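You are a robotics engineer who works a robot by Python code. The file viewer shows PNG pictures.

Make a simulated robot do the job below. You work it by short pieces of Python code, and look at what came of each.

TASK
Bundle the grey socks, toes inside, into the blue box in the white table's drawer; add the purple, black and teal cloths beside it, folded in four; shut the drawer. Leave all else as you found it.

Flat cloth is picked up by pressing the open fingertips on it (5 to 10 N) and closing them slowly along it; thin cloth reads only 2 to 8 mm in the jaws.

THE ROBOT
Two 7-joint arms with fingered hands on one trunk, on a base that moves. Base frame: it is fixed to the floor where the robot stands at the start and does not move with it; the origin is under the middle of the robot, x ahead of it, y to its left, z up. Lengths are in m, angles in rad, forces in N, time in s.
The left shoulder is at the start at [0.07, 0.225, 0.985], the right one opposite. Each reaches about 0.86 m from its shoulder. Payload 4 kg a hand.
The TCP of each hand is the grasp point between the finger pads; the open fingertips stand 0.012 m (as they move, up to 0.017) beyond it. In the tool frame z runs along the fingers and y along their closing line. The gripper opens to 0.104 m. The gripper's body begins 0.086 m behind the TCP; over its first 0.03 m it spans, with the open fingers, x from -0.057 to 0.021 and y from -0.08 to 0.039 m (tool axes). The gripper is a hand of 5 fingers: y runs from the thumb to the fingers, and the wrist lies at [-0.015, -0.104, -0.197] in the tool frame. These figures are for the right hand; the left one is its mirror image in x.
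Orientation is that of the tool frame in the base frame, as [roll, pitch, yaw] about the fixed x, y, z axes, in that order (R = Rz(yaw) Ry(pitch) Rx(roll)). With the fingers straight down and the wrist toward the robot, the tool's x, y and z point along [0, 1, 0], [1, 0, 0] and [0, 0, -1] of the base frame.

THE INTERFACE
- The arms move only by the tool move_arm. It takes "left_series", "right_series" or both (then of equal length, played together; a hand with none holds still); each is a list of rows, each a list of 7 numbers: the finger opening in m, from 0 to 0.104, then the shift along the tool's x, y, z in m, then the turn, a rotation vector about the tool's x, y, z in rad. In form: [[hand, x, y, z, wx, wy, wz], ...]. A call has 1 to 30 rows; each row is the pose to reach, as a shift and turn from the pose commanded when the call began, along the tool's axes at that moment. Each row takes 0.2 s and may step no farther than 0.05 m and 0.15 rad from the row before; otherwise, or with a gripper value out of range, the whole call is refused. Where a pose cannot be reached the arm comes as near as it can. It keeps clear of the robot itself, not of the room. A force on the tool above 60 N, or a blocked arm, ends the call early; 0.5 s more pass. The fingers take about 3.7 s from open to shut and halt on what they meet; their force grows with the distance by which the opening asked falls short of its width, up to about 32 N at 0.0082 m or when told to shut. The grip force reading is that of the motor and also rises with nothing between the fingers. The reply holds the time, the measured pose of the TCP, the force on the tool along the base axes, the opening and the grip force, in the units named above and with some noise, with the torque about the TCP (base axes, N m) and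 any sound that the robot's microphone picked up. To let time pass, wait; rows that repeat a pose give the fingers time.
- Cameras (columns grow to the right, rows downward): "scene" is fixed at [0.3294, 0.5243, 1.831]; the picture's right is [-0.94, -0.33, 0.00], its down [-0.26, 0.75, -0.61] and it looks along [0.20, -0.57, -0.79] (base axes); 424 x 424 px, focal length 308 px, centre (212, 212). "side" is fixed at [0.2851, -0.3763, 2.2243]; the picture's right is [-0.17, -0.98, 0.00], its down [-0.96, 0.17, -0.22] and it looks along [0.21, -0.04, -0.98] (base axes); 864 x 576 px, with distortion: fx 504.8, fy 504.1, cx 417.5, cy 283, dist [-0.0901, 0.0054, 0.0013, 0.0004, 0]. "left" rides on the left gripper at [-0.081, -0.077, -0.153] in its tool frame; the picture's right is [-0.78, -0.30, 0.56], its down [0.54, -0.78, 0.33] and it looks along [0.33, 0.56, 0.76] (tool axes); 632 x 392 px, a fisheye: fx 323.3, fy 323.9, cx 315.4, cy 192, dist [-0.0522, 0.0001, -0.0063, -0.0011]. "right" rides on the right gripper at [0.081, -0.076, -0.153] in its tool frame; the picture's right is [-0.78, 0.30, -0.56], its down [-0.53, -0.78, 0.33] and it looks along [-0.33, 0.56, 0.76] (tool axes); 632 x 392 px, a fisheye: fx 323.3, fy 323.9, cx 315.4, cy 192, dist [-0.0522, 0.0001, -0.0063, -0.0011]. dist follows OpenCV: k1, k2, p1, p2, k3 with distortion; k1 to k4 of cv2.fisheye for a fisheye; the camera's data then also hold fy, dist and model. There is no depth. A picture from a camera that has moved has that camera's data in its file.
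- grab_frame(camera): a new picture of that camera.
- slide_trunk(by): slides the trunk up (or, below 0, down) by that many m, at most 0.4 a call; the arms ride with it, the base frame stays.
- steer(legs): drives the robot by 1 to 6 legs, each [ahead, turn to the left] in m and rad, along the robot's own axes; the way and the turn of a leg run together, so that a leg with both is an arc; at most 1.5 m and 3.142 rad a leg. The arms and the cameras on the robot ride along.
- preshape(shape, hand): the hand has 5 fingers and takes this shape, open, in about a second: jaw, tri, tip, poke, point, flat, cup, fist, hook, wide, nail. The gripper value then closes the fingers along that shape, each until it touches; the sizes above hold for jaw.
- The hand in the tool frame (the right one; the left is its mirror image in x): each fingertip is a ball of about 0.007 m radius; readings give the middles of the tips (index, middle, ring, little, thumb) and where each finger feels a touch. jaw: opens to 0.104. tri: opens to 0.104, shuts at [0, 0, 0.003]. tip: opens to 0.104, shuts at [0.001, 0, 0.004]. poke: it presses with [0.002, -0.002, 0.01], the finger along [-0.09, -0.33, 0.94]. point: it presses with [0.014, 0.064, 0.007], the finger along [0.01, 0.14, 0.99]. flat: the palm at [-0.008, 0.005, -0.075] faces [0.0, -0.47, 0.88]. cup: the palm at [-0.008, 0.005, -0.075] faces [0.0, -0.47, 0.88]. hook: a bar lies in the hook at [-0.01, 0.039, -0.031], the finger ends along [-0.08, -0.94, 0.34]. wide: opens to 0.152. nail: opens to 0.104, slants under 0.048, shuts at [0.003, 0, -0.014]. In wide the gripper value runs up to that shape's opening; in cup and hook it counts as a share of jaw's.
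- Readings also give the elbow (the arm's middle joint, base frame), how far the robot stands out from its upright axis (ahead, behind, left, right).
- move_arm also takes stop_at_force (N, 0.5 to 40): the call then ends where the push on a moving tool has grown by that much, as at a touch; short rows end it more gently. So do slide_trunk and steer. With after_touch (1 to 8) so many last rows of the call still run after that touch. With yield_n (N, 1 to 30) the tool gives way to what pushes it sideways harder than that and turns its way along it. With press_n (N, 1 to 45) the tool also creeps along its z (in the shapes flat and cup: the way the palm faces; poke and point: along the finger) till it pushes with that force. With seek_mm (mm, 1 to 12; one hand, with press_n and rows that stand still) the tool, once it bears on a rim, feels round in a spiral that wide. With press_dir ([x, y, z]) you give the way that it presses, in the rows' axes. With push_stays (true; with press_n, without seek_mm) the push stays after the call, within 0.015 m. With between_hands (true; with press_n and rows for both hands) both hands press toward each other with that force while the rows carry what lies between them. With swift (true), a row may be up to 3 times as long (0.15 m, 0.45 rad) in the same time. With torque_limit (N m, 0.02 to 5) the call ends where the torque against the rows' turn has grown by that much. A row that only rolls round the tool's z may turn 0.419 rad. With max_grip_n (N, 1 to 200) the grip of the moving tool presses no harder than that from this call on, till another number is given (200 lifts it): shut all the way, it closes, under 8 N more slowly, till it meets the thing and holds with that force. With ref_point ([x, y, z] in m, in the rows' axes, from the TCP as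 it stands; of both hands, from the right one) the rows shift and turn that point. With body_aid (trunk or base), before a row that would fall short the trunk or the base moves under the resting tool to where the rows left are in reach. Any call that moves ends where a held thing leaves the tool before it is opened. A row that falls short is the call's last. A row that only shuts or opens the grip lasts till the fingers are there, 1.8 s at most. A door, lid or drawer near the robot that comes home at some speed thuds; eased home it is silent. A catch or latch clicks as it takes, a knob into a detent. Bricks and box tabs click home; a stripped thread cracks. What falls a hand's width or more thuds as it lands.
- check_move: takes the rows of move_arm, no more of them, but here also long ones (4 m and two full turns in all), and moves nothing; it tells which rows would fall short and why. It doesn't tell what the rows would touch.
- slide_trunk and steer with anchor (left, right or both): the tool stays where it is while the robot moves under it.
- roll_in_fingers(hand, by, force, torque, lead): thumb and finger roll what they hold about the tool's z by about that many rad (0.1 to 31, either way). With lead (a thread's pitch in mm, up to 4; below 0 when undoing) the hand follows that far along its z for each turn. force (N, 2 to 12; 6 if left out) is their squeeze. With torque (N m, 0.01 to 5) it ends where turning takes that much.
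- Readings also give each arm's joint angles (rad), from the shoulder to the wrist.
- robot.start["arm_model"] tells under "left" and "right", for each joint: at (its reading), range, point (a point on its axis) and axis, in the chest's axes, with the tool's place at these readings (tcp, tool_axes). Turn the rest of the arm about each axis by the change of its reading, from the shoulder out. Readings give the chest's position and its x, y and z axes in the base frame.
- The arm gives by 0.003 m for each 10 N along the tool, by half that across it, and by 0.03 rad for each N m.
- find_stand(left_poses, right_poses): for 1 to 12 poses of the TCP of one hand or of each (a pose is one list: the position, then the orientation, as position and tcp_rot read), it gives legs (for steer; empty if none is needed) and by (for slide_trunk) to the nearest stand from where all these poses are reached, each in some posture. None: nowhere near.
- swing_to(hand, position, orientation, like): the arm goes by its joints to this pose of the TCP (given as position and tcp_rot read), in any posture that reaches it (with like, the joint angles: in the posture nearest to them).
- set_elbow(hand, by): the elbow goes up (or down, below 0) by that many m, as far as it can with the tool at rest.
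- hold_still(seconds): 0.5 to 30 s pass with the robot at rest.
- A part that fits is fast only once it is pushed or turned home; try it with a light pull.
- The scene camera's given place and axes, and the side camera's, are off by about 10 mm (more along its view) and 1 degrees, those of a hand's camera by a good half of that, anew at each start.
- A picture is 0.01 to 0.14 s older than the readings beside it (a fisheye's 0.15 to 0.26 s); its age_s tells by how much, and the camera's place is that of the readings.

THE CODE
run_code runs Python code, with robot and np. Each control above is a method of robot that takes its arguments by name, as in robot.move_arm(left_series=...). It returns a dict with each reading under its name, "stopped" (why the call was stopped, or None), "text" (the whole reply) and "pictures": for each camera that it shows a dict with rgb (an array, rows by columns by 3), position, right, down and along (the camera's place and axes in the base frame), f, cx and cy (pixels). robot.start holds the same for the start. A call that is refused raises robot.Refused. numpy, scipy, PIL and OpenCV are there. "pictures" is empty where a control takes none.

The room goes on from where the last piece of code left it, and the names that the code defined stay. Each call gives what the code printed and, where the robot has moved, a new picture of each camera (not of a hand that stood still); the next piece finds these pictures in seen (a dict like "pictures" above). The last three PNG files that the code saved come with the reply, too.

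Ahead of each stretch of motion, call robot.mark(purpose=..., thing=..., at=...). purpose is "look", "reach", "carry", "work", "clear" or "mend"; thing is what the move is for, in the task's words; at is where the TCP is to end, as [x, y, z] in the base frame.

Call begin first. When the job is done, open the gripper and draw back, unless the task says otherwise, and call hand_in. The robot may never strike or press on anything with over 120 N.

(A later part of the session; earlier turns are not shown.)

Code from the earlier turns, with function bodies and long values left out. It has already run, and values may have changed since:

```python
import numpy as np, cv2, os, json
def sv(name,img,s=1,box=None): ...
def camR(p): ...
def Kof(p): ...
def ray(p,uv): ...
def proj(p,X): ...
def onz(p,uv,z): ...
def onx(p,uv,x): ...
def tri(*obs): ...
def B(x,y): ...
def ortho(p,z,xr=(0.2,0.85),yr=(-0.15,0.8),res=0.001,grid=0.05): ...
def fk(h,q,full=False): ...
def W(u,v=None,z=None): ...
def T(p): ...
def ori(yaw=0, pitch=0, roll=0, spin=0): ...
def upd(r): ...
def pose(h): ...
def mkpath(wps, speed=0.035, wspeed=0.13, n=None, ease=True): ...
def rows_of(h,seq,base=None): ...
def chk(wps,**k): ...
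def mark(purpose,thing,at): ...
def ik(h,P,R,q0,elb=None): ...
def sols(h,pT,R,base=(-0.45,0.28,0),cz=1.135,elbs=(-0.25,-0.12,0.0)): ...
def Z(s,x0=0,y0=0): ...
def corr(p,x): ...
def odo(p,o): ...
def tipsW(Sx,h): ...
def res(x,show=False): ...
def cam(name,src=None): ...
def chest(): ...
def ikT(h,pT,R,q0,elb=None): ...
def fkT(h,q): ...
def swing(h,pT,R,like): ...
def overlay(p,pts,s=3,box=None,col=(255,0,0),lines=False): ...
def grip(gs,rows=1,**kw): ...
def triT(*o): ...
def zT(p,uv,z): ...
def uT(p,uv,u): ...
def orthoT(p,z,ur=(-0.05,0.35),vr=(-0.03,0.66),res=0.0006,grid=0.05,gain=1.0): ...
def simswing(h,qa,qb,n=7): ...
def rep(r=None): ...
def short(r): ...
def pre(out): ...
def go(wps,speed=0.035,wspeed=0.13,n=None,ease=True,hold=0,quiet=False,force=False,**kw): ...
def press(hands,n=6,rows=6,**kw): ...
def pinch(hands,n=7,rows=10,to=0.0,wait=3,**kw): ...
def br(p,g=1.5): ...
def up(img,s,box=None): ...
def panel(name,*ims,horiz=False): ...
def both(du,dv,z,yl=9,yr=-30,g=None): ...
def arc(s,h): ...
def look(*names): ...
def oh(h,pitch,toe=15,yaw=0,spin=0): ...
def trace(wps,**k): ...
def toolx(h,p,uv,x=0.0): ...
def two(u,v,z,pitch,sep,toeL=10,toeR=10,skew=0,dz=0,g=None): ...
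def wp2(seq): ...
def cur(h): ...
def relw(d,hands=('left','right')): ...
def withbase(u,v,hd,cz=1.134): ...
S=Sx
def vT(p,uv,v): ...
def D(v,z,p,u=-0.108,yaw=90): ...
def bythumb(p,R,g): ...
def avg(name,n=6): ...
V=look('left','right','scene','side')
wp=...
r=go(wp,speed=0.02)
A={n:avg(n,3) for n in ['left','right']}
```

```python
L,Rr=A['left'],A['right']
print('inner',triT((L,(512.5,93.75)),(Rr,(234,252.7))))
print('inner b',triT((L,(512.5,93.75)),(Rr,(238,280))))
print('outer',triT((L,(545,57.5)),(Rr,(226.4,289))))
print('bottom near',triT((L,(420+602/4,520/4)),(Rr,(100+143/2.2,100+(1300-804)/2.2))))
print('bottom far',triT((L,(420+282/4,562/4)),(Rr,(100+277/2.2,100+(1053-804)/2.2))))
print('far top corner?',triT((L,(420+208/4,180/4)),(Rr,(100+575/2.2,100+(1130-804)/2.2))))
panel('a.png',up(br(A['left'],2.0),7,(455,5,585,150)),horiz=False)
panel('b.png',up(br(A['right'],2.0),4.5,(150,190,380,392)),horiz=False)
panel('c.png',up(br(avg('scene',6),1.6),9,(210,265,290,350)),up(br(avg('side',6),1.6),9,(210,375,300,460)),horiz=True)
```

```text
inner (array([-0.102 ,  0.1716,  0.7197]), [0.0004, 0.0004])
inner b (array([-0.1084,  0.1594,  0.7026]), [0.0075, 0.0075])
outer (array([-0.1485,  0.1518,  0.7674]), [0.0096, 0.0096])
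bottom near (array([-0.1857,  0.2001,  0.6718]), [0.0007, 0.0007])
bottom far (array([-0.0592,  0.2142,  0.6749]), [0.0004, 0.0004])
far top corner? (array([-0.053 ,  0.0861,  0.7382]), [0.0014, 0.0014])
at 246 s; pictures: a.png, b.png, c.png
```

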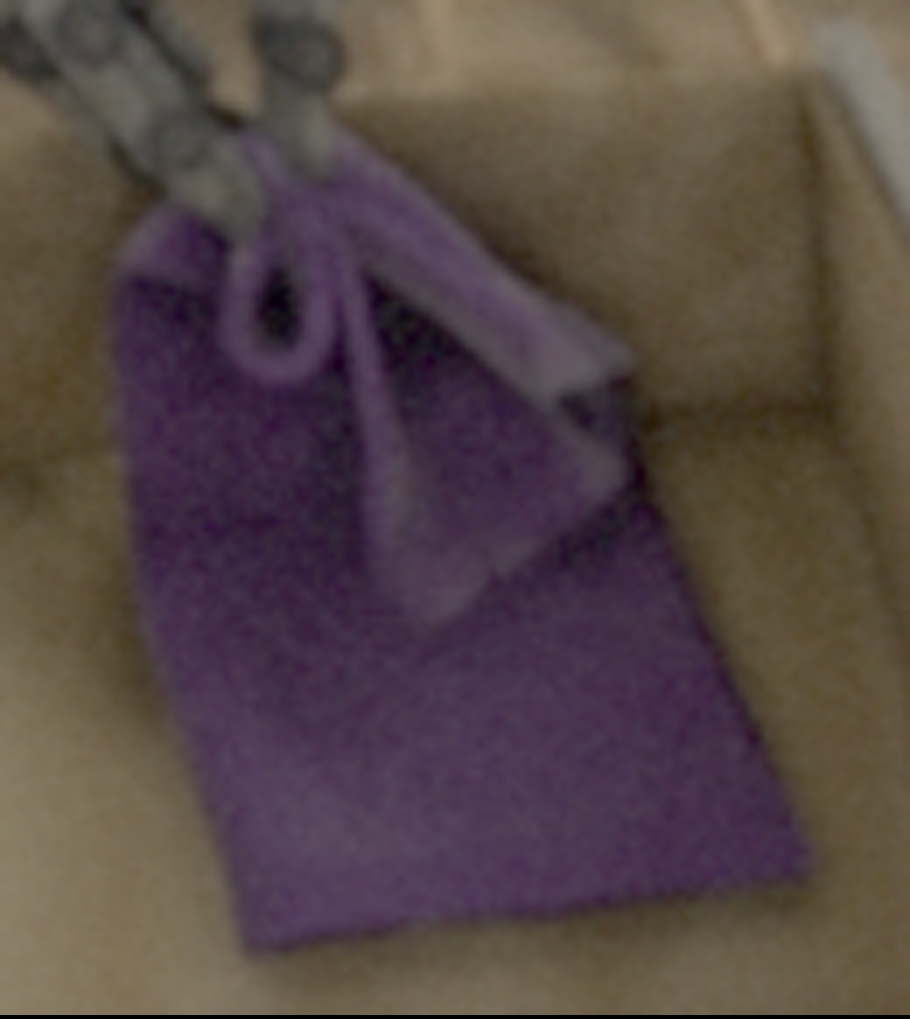

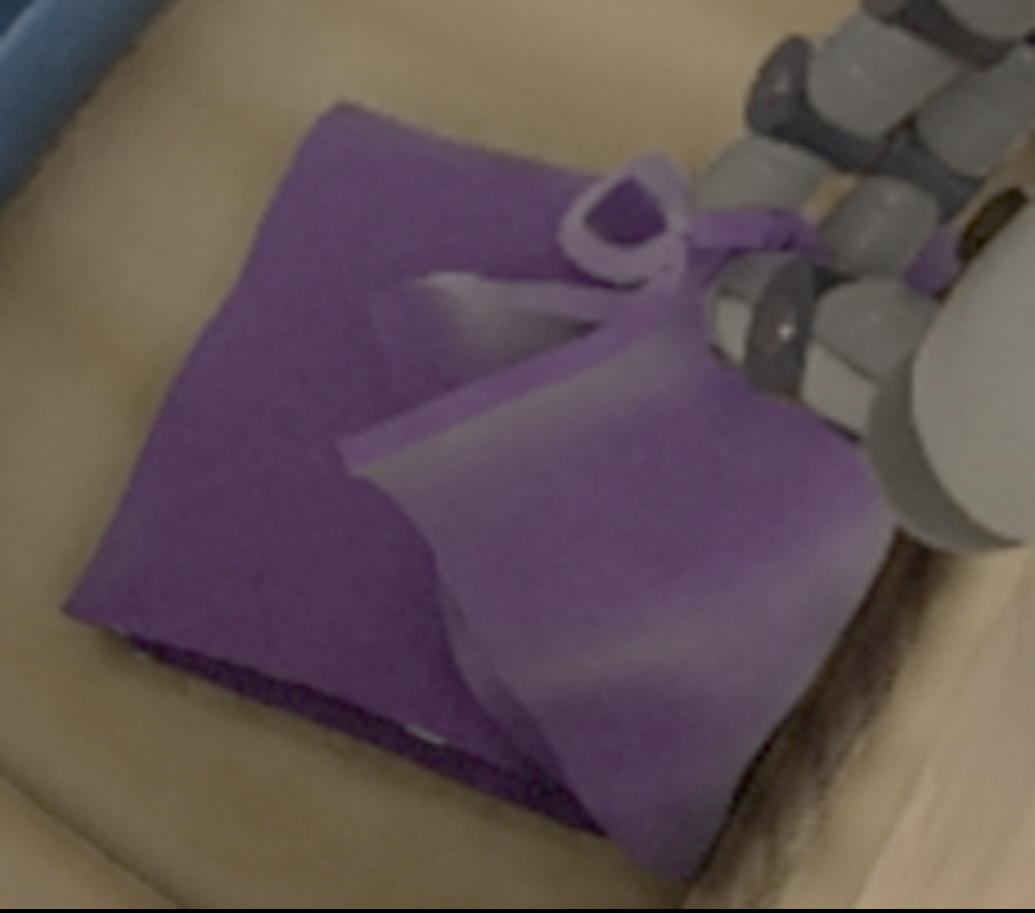

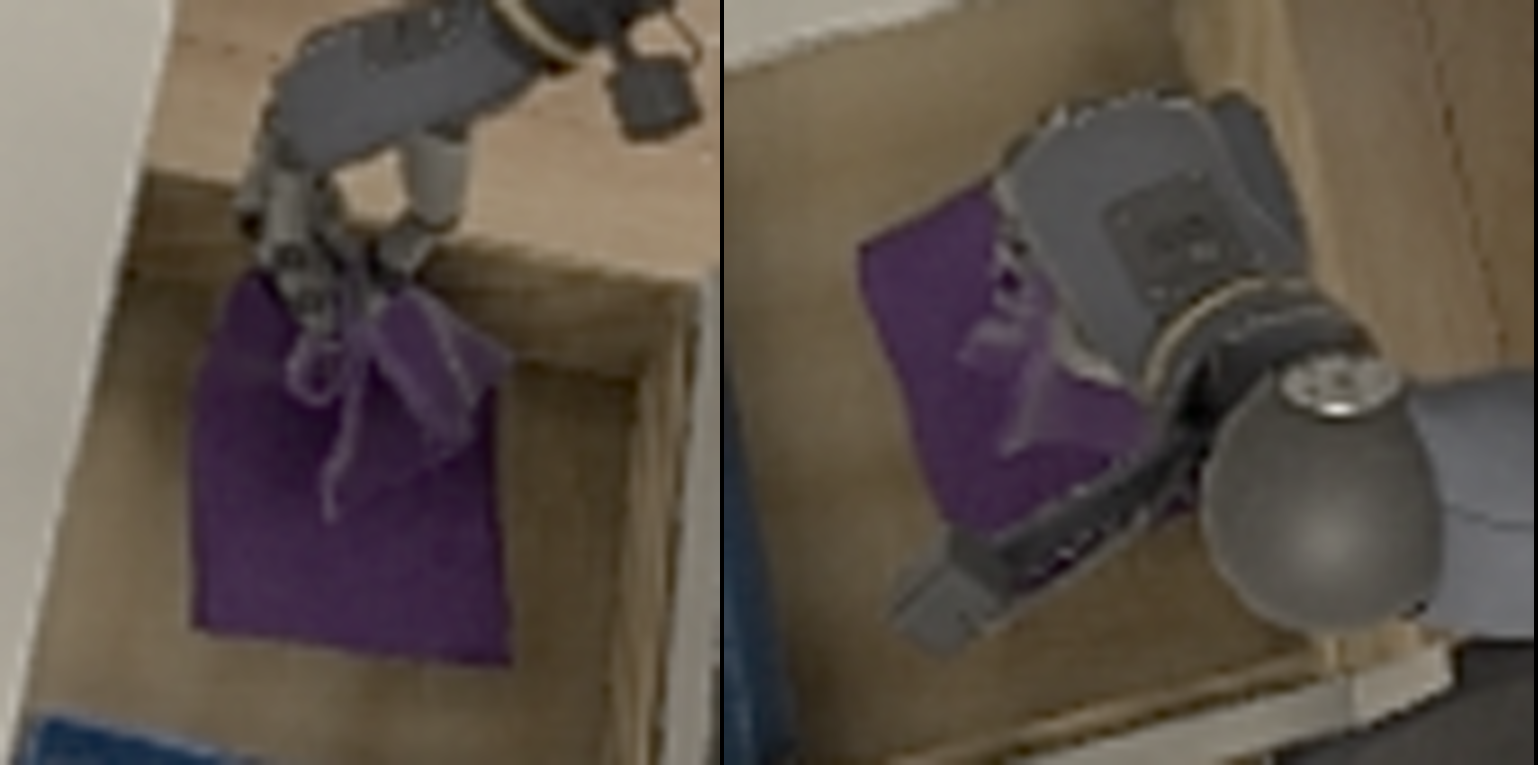

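```python
for pit in (-10,-18,-25):
    wp={'right':[((-0.101,0.14,0.779),oh('right',pit/2,28,yaw=10),0),((-0.108,0.168,0.762),oh('right',pit,28,yaw=10),0),((-0.106,0.19,0.73),oh('right',pit,22,yaw=10),0),((-0.099,0.198,0.70),oh('right',pit/2,8,yaw=9),0)]}
    try: trace(wp)
    except Exception as e: print(pit,e)
print([j['range'] for j in robot.start['arm_model']['right']['joints']] if 'joints' in robot.start['arm_model']['right'] else robot.start['arm_model']['right'].keys())
```

```text
right 3 [-0.11  0.19  0.73] wr [-0.16  0.09  0.92] el [-0.25 -0.2   0.89] [ 0.66  0.36 -1.29  1.91  0.4  -1.25  1.35] 0.0 0.0
right 6 [-0.1  0.2  0.7] wr [-0.18  0.14  0.9 ] el [-0.23 -0.16  0.88] [ 0.69  0.24 -1.4   1.81  0.22 -1.4   1.34] 0.0 0.0
right 3 [-0.11  0.18  0.74] wr [-0.14  0.08  0.94] el [-0.24 -0.21  0.9 ] [ 0.71  0.39 -1.23  1.9   0.63 -1.27  1.32] 0.0 0.0
right 7 [-0.1  0.2  0.7] wr [-0.16  0.14  0.91] el [-0.22 -0.16  0.9 ] [ 0.74  0.23 -1.41  1.78  0.33 -1.4   1.35] 0.0 0.0
right 3 [-0.11  0.16  0.76] wr [-0.12  0.06  0.96] el [-0.23 -0.23  0.91] [ 0.73  0.44 -1.17  1.92  0.8  -1.29  1.31] 0.0 0.0
right 7 [-0.1  0.2  0.7] wr [-0.15  0.14  0.91] el [-0.21 -0.16  0.9 ] [ 0.77  0.23 -1.4   1.75  0.46 -1.39  1.33] 0.0 0.0
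right 8 [-0.1  0.2  0.7] wr [-0.15  0.15  0.91] el [-0.21 -0.16  0.9 ] [ 0.77  0.22 -1.42  1.75  0.42 -1.4   1.34] 0.0 0.0
dict_keys(['at', 'range', 'point', 'axis', 'slides', 'tcp', 'tool_axes'])
at 246 s; pictures: none, as the robot has not moved
```

```python
print(robot.start['arm_model']['right']['range'])
wp={'right':[((-0.101,0.14,0.778),oh('right',-10,28,yaw=10),0),((-0.107,0.168,0.758),oh('right',-20,28,yaw=10),0)]}
r=go(wp,speed=0.02); short(r)
A={n:avg(n,3) for n in ['left','right','scene']}
panel('a.png',up(br(A['left'],2.0),5,(440,5,600,165)),up(br(A['scene'],1.6),9,(210,265,290,350)),horiz=True)
panel('b.png',up(br(A['right'],2.0),3.5,(130,160,400,392)),horiz=False)
```

```text
[[-1.15192, 2.96706], [-0.40143, 2.56563], [-2.56563, 2.56563], [0.03491, 2.51327], [-2.86234, 2.86234], [-2.00713, 2.00713], [-3.00197, 3.00197]]
left T [-0.0001  0.4301  0.9201] z [ 0.05 -0.08 -1.  ] y [ 0.57 -0.82  0.09] w 0.0263 gf 0.0 F [-0.6 -0.4  1.2] elb [-0.34  0.67  1.1 ] q [ 1.1   1.33 -1.11  1.82  1.86 -0.96 -0.6 ]
right T [-0.107   0.1681  0.7578] z [-0.38  0.4  -0.83] y [ 0.93  0.16 -0.34] w 0.0026 gf 31.5 F [ 0.7 -3.  -0.3] elb [-0.24 -0.23  0.9 ] q [ 0.7   0.44 -1.18  1.94  0.71 -1.26  1.31]
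base T [-0.5067  0.1247] hd -0.011 chest z 1.1339 t 247.2
at 247 s; pictures: scene, right, side, a.png, b.png
```

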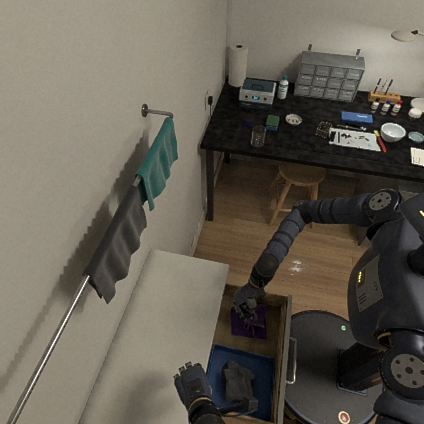

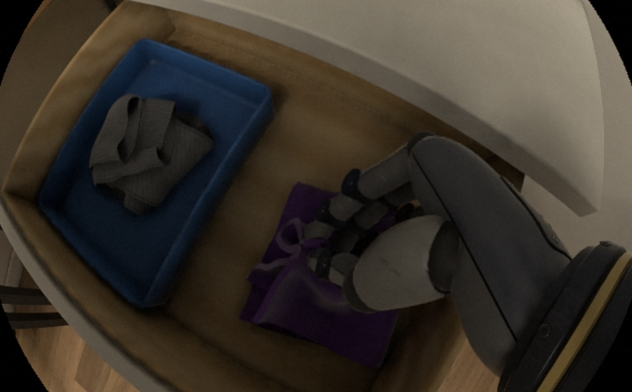

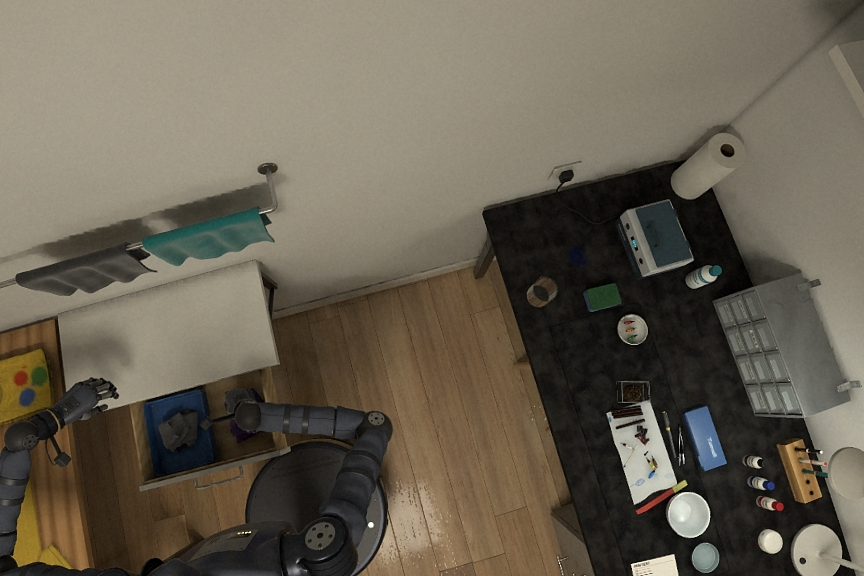

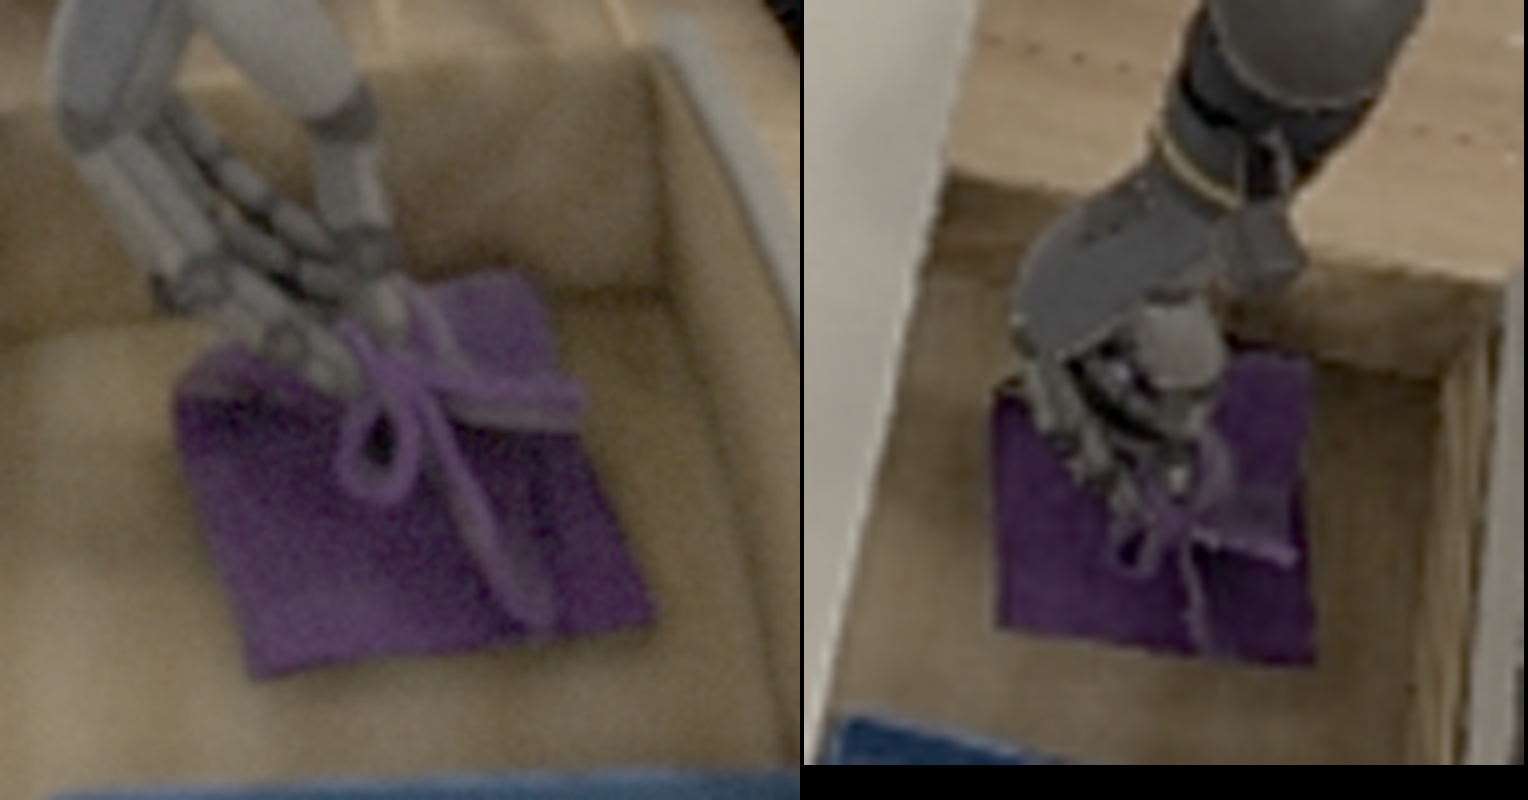

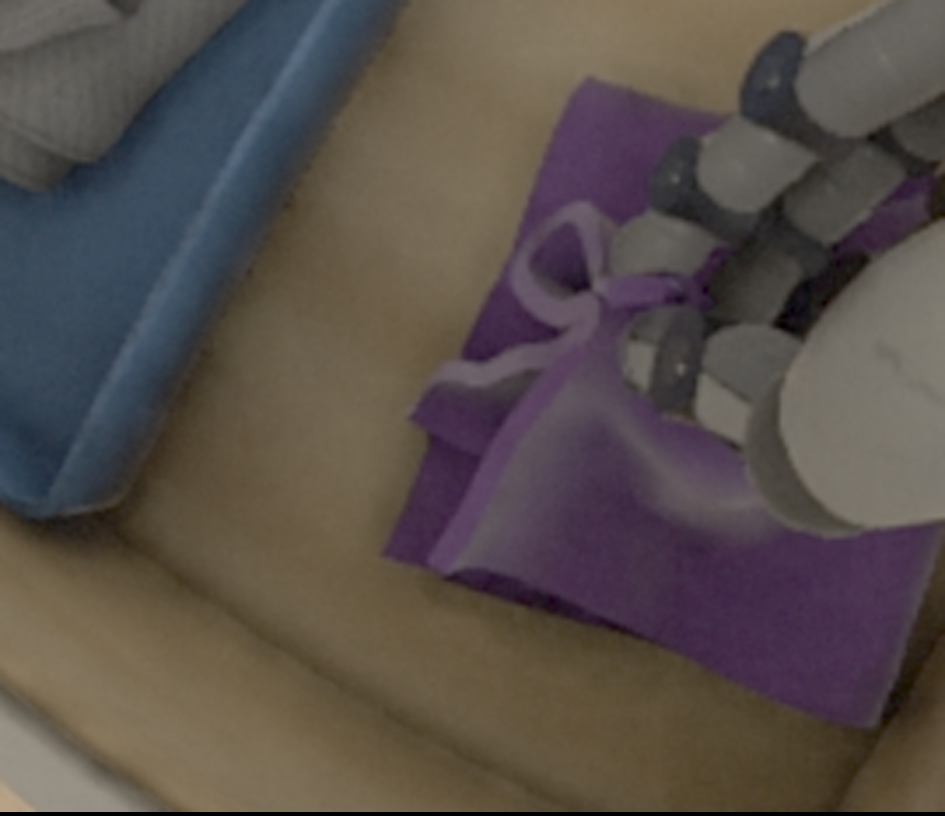

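```python
wp={'right':[((-0.107,0.183,0.732),oh('right',-20,22,yaw=10),0),((-0.101,0.193,0.708),oh('right',-10,9,yaw=9),0),((-0.099,0.197,0.693),oh('right',0,-2,yaw=9),0)]}
r=go(wp,speed=0.014); short(r)
A={n:avg(n,3) for n in ['left','right','scene']}
panel('a.png',up(br(A['left'],2.0),5,(440,5,600,165)),up(br(A['scene'],1.6),9,(210,265,290,350)),horiz=True)
panel('b.png',up(br(A['right'],2.0),3.5,(130,160,430,392)),horiz=False)
```

```text
left T [-0.0004  0.4299  0.9204] z [ 0.05 -0.08 -1.  ] y [ 0.57 -0.82  0.09] w 0.0263 gf 0.1 F [-0.1  0.1 -0.1] elb [-0.34  0.67  1.1 ] q [ 1.1   1.33 -1.11  1.82  1.86 -0.96 -0.6 ]
right T [-0.0987  0.1981  0.6953] z [ 0.01 -0.03 -1.  ] y [0.99 0.15 0.  ] w 0.0026 gf 32.3 F [-1.4 -3.2  5. ] elb [-0.22 -0.14  0.89] q [ 0.75  0.16 -1.54  1.76  0.12 -1.53  1.39]
base T [-0.5067  0.1247] hd -0.011 chest z 1.1336 t 249.2
at 249 s; pictures: scene, right, side, a.png, b.png
```

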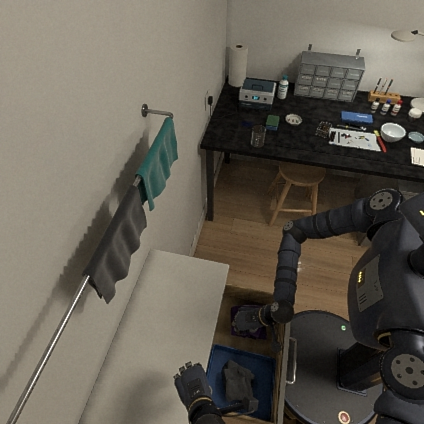

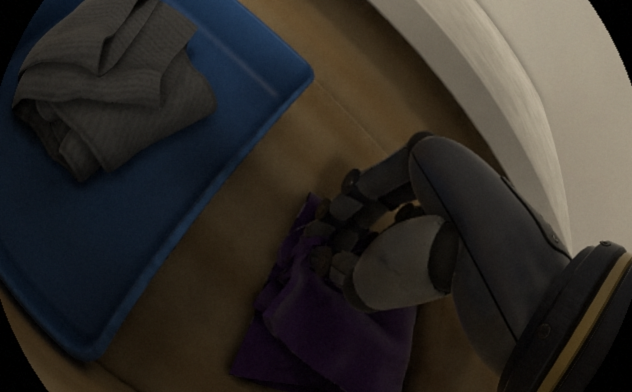

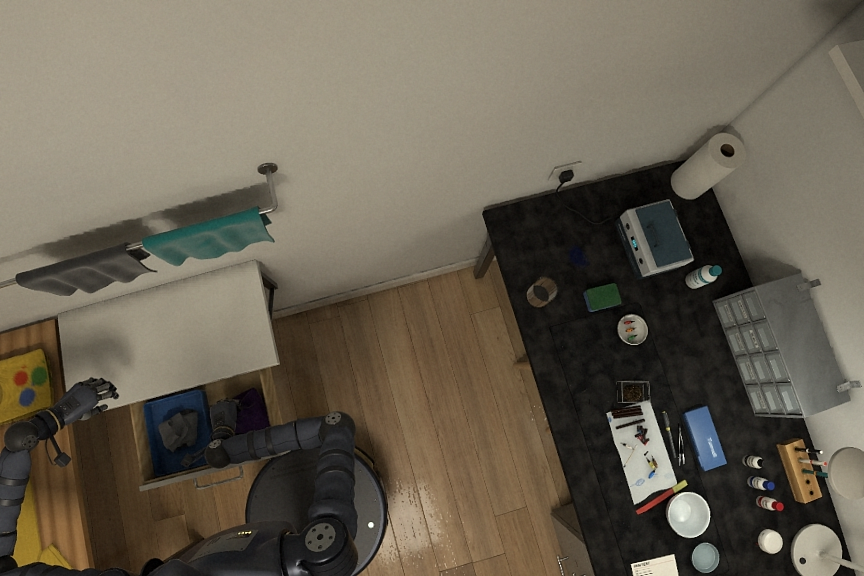

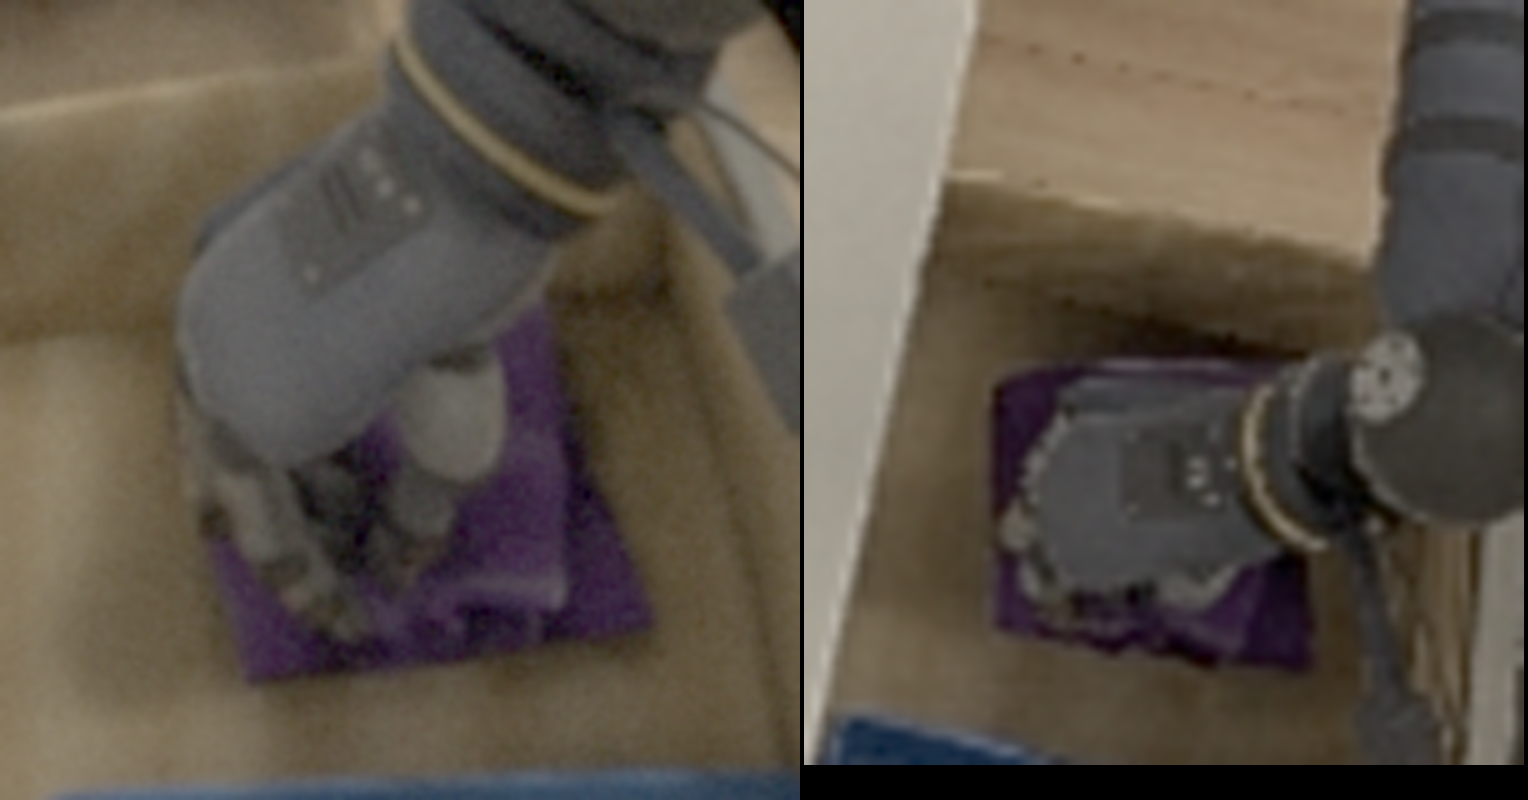

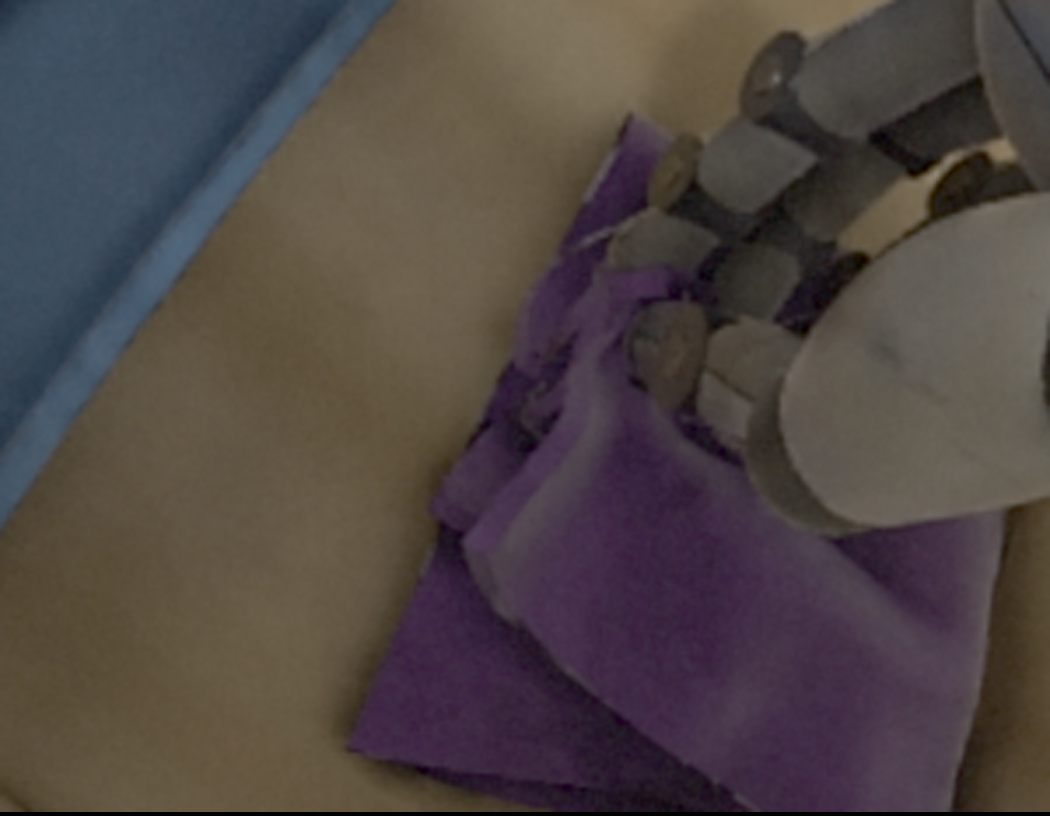

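```python
wp={'right':[((-0.102,0.197,0.694),oh('right',0,-2,yaw=9),0.02),((-0.104,0.197,0.692),oh('right',0,-2,yaw=9),0.05)]}
r=go(wp,n=9); short(r)
A={n:avg(n,3) for n in ['left','right','scene']}
panel('a.png',up(br(A['left'],2.0),5,(440,5,600,165)),up(br(A['scene'],1.6),9,(210,265,290,350)),horiz=True)
panel('b.png',up(br(A['right'],2.0),3.5,(130,160,430,392)),horiz=False)
print(r['text'][-900:])
```

```text
left T [-0.0005  0.4302  0.9202] z [ 0.05 -0.08 -1.  ] y [ 0.57 -0.82  0.09] w 0.0263 gf 0.1 F [-0.2  0.1 -0.1] elb [-0.34  0.67  1.1 ] q [ 1.1   1.33 -1.11  1.82  1.86 -0.96 -0.6 ]
right T [-0.1027  0.1977  0.6934] z [ 0.   -0.03 -1.  ] y [ 0.99  0.16 -0.  ] w 0.0548 gf 0.0 F [ 2.4 -0.1  7.4] elb [-0.22 -0.14  0.89] q [ 0.74  0.16 -1.54  1.77  0.11 -1.53  1.39]
base T [-0.5067  0.1247] hd -0.011 chest z 1.1336 t 252.1
t angles: [1.105, 1.328, -1.108, 1.822, 1.855, -0.963, -0.595]
left_elbow: [0.042, 0.63, 1.098]
right_position: [0.3242, 0.1872, 0.6934]
right_tcp_rot: [-3.14, 0.035, 1.824]
right_wrist_force: [2.4, 0.1, 7.4]
right_wrist_torque: [0.21, 0.11, 0.19]
right_gripper_width: 0.0548
right_finger_force: 0.0
right_shape: jaw
right_fingertips: [[0.0056, 0.0319, 0.0035], [-0.0108, 0.0325, 0.0039], [-0.0269, 0.032, -0.0001], [-0.0423, 0.0339, -0.0119], [0.0, -0.0364, 0.0029]]
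right_joint angles: [0.745, 0.162, -1.545, 1.77, 0.11, -1.534, 1.389]
right_elbow: [0.239, -0.157, 0.892]
right joints allow a turn about the tool's z of: [0.873, -1.396]
trunk travel left (down, up): [-0.629, 0.311]
robot x, y, heading: [-0.0712, 0.0766, 0.083]
stands out: [0.57, 0.27, 0.61, 0.31]
chest position: [-0.0746, 0.0776, 1.1336]
chest axes: [[0.9968, 0.0799, 0.0002], [-0.0799, 0.9968, -0.0002], [-0.0002, 0.0001, 1.0]]
at 252 s; pictures: scene, right, side, a.png, b.png
```

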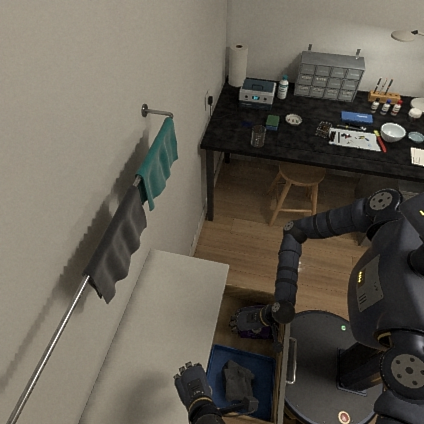

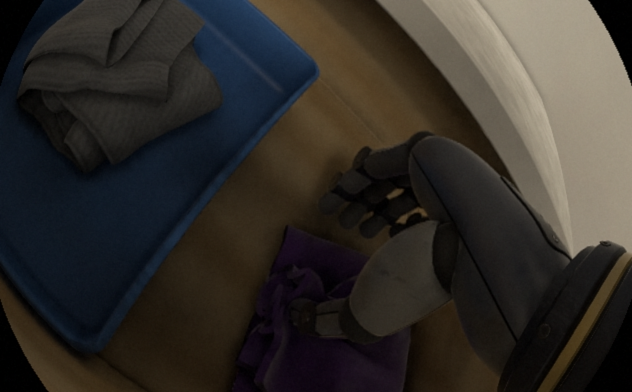

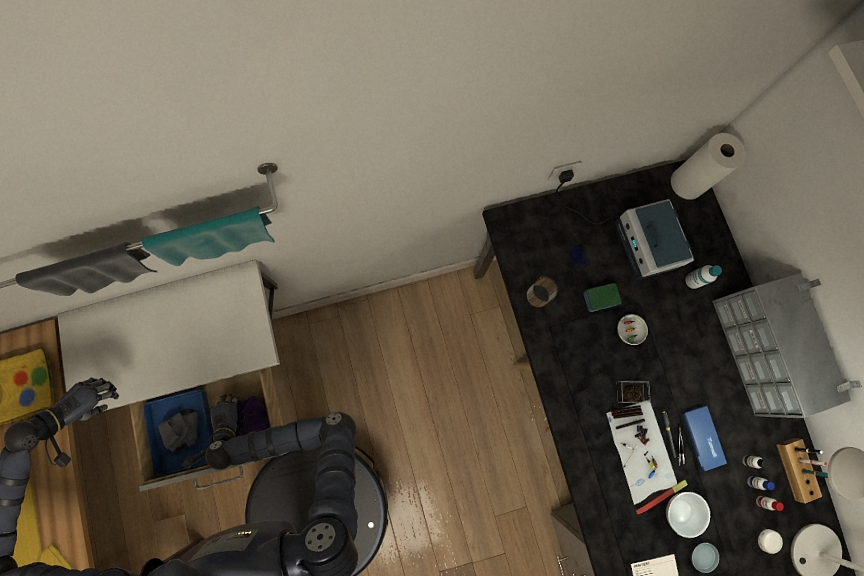

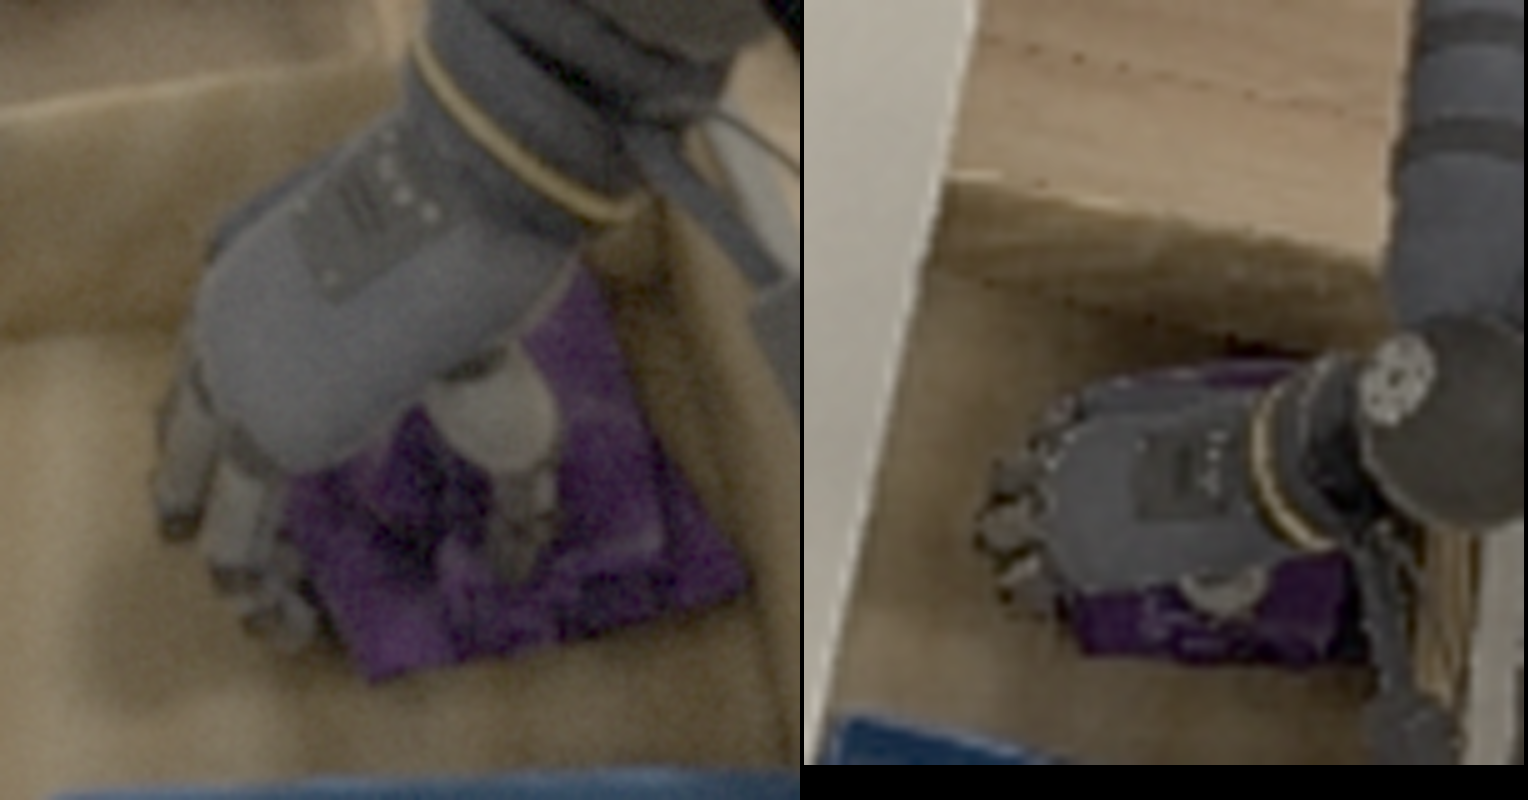

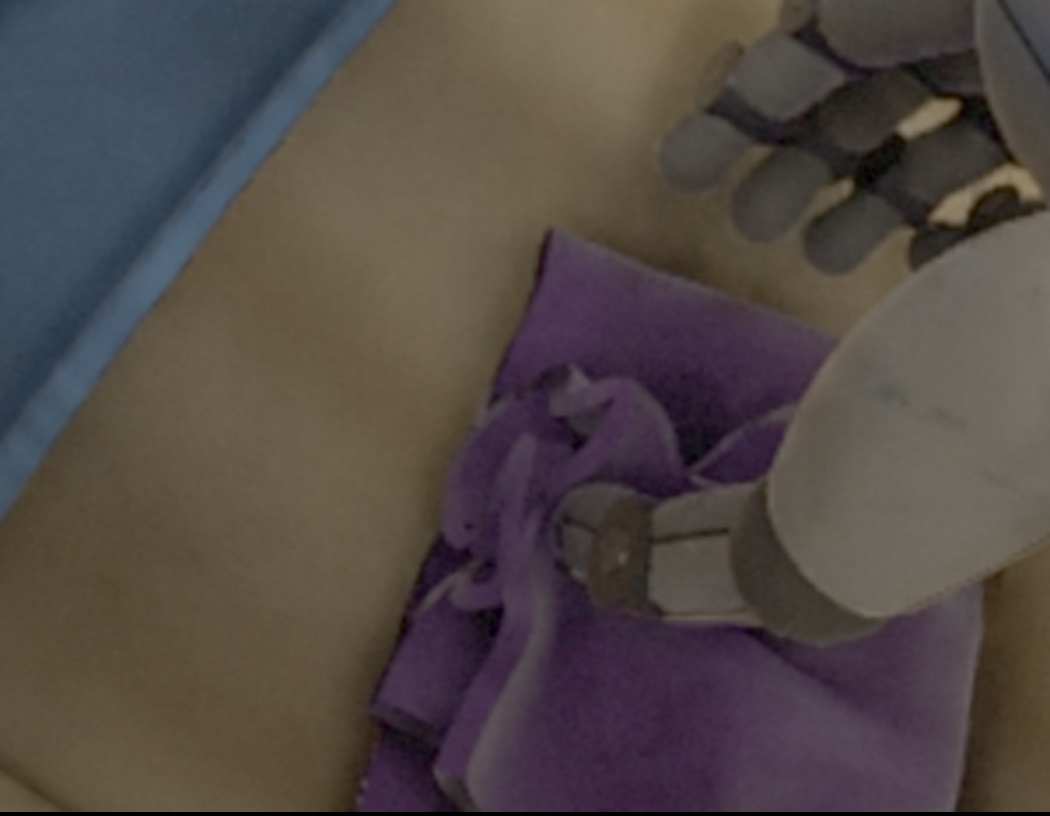

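```python
wp={'right':[((-0.103,0.197,0.72),oh('right',2,-2,yaw=9),0.05),((-0.095,0.185,0.77),oh('right',5,3,yaw=9),0.04)]}
r=go(wp,speed=0.025); short(r)
A={n:avg(n,4) for n in ['left','right','scene']}
panel('a.png',up(br(A['left'],2.0),5,(440,5,600,165)),up(br(A['scene'],1.6),9,(210,265,290,350)),horiz=True)
panel('b.png',up(br(A['right'],2.0),3.5,(130,160,430,392)),horiz=False)
```

```text
left T [-0.0002  0.4303  0.92  ] z [ 0.05 -0.08 -1.  ] y [ 0.57 -0.82  0.09] w 0.0263 gf 0.2 F [-0.5  1.2 -0.9] elb [-0.34  0.67  1.1 ] q [ 1.1   1.33 -1.11  1.82  1.86 -0.96 -0.6 ]
right T [-0.0968  0.1837  0.766 ] z [ 0.08  0.07 -0.99] y [0.98 0.15 0.09] w 0.0381 gf 0.1 F [-1.4  0.4 -0.7] elb [-0.21 -0.17  0.91] q [ 0.79  0.26 -1.48  2.    0.11 -1.6   1.4 ]
base T [-0.5067  0.1247] hd -0.011 chest z 1.1341 t 253.8
at 254 s; pictures: scene, right, side, a.png, b.png
```

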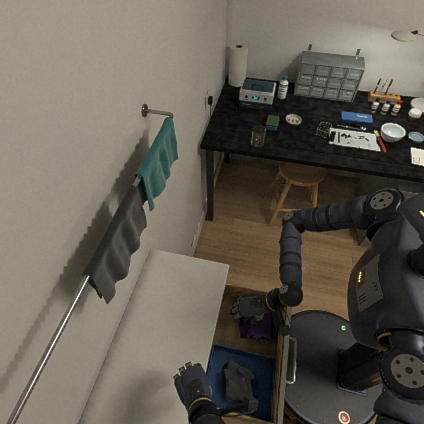

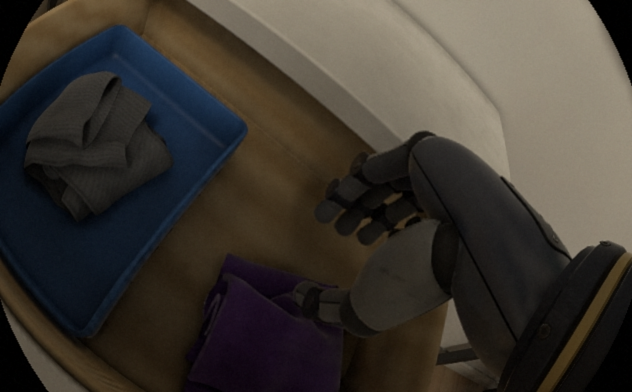

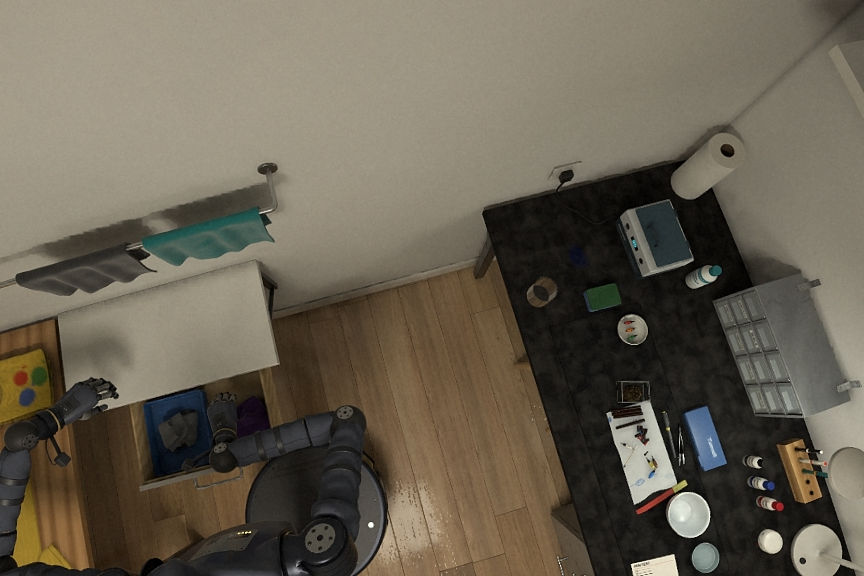

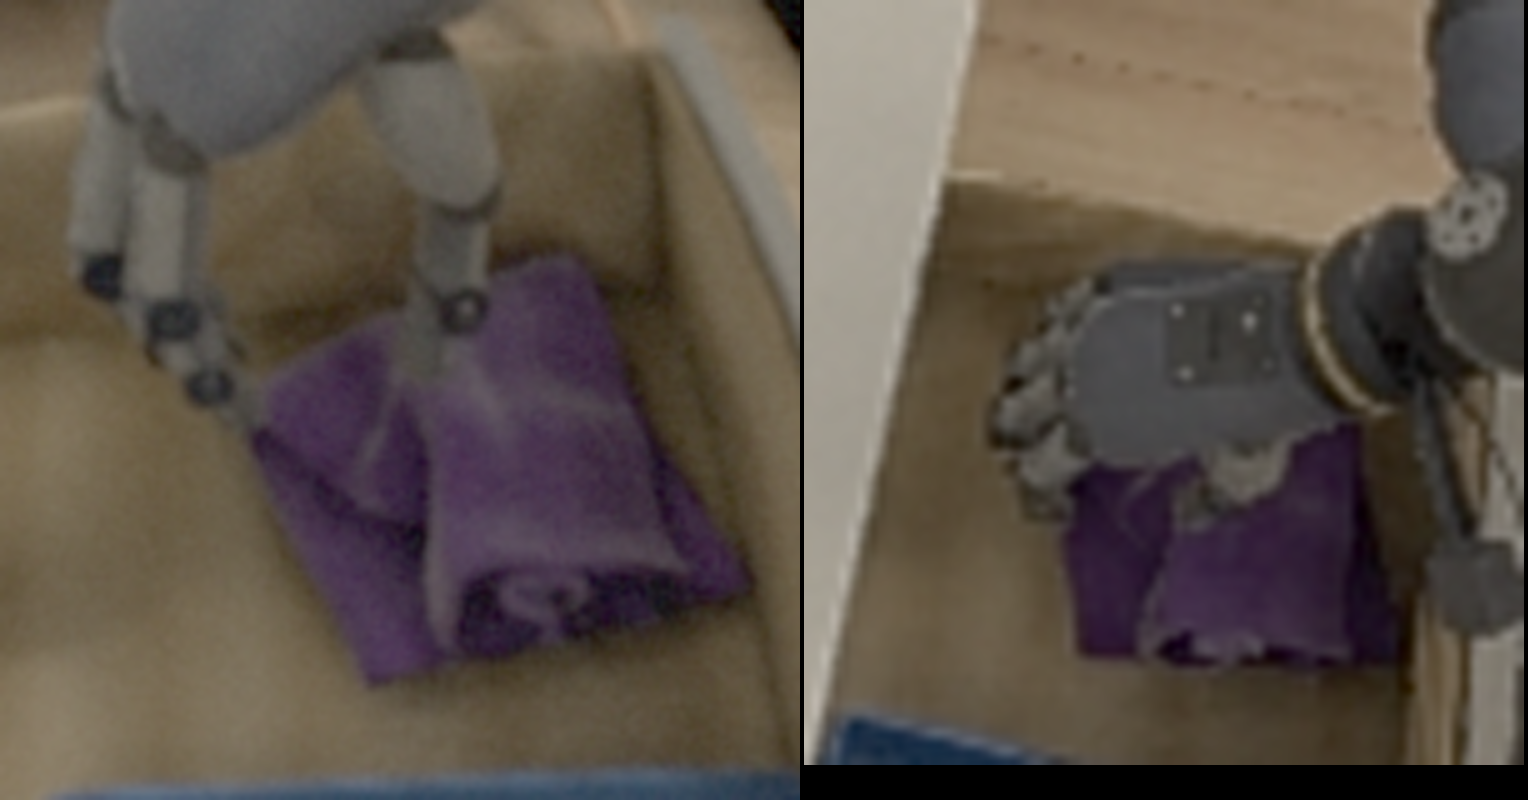

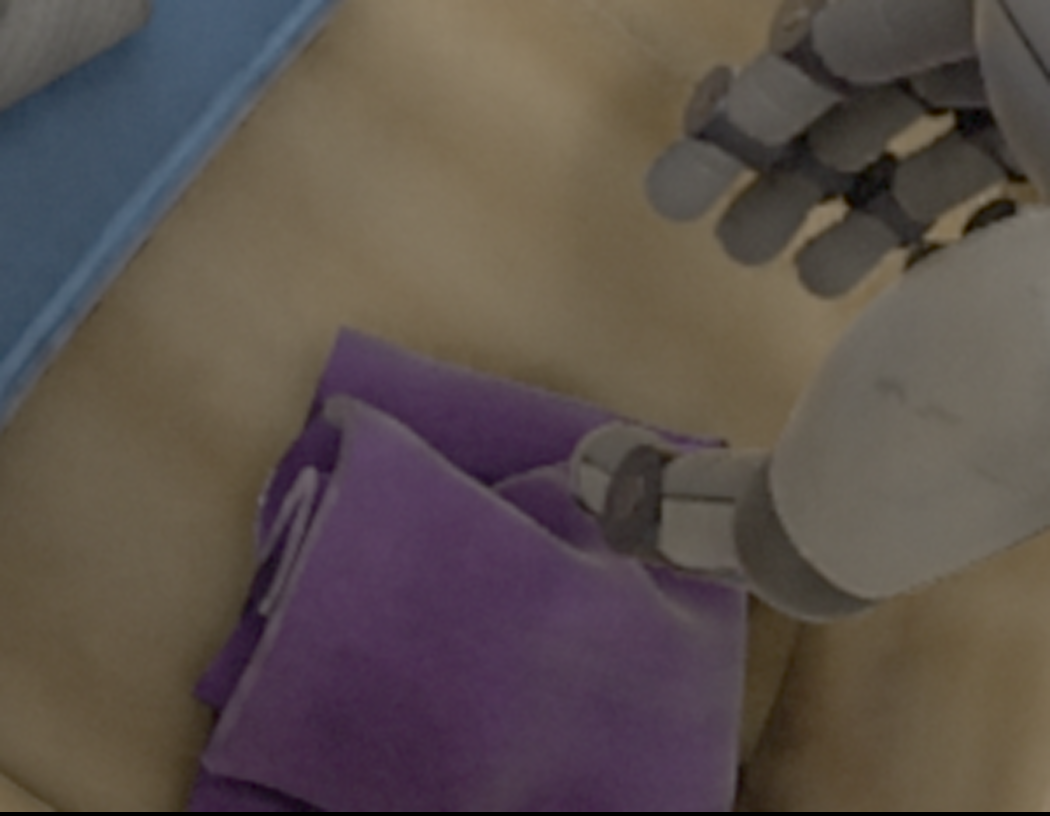

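```python
L,Rr=A['left'],A['right']
print('bottom corners',zT(L,[(590,122),(514,142)],0.673))
for z in (0.678,0.685,0.692): print(z,zT(L,[(555,57.4),(548,56),(520,67),(492.4,82)],z))
print('far fold corner',triT((L,(491,88)),(Rr,(130+725/3.5,160+445/3.5))))
print('hem outer near',triT((L,(440+688/5,5+572/5)),(Rr,(130+205/3.5,160+765/3.5))))
print('hem far',triT((L,(440+445/5,5+650/5)),(Rr,(130+328/3.5,160+402/3.5))))
print('fold right cam',zT(Rr,[(130+745/3.5,160+600/3.5),(130+740/3.5,160+800/3.5)],0.68))
im=orthoT(L,0.678,ur=(-0.25,0.02),vr=(0.04,0.29),res=0.0004,gain=3.0)
im2=orthoT(Rr,0.678,ur=(-0.25,0.02),vr=(0.04,0.29),res=0.0004,gain=3.0)
panel('a.png',im,im2,horiz=True)
```

```text
bottom corners [[-0.2231  0.1881  0.673 ]
 [-0.0946  0.2174  0.673 ]]
0.678 [[-0.1903  0.0637  0.678 ]
 [-0.1776  0.0598  0.678 ]
 [-0.1209  0.0816  0.678 ]
 [-0.069   0.1093  0.678 ]]
0.685 [[-0.1888  0.0709  0.685 ]
 [-0.1765  0.0671  0.685 ]
 [-0.1208  0.0885  0.685 ]
 [-0.0698  0.1157  0.685 ]]
0.692 [[-0.1874  0.0781  0.692 ]
 [-0.1753  0.0743  0.692 ]
 [-0.1206  0.0953  0.692 ]
 [-0.0706  0.122   0.692 ]]
far fold corner (array([-0.0654,  0.1268,  0.6872]), [0.0024, 0.0024])
hem outer near (array([-0.1966,  0.1993,  0.6955]), [0.0003, 0.0003])
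hem far (array([-0.1167,  0.2158,  0.689 ]), [0.0021, 0.0021])
fold right cam [[-0.094   0.0974  0.68  ]
 [-0.1435  0.0757  0.68  ]]
code21:12: RuntimeWarning: invalid value encountered in power
  if gain!=1: im=(255*(im/255.)**(1/gain)).astype(np.uint8)
code21:12: RuntimeWarning: invalid value encountered in cast
  if gain!=1: im=(255*(im/255.)**(1/gain)).astype(np.uint8)
at 254 s; pictures: a.png
```

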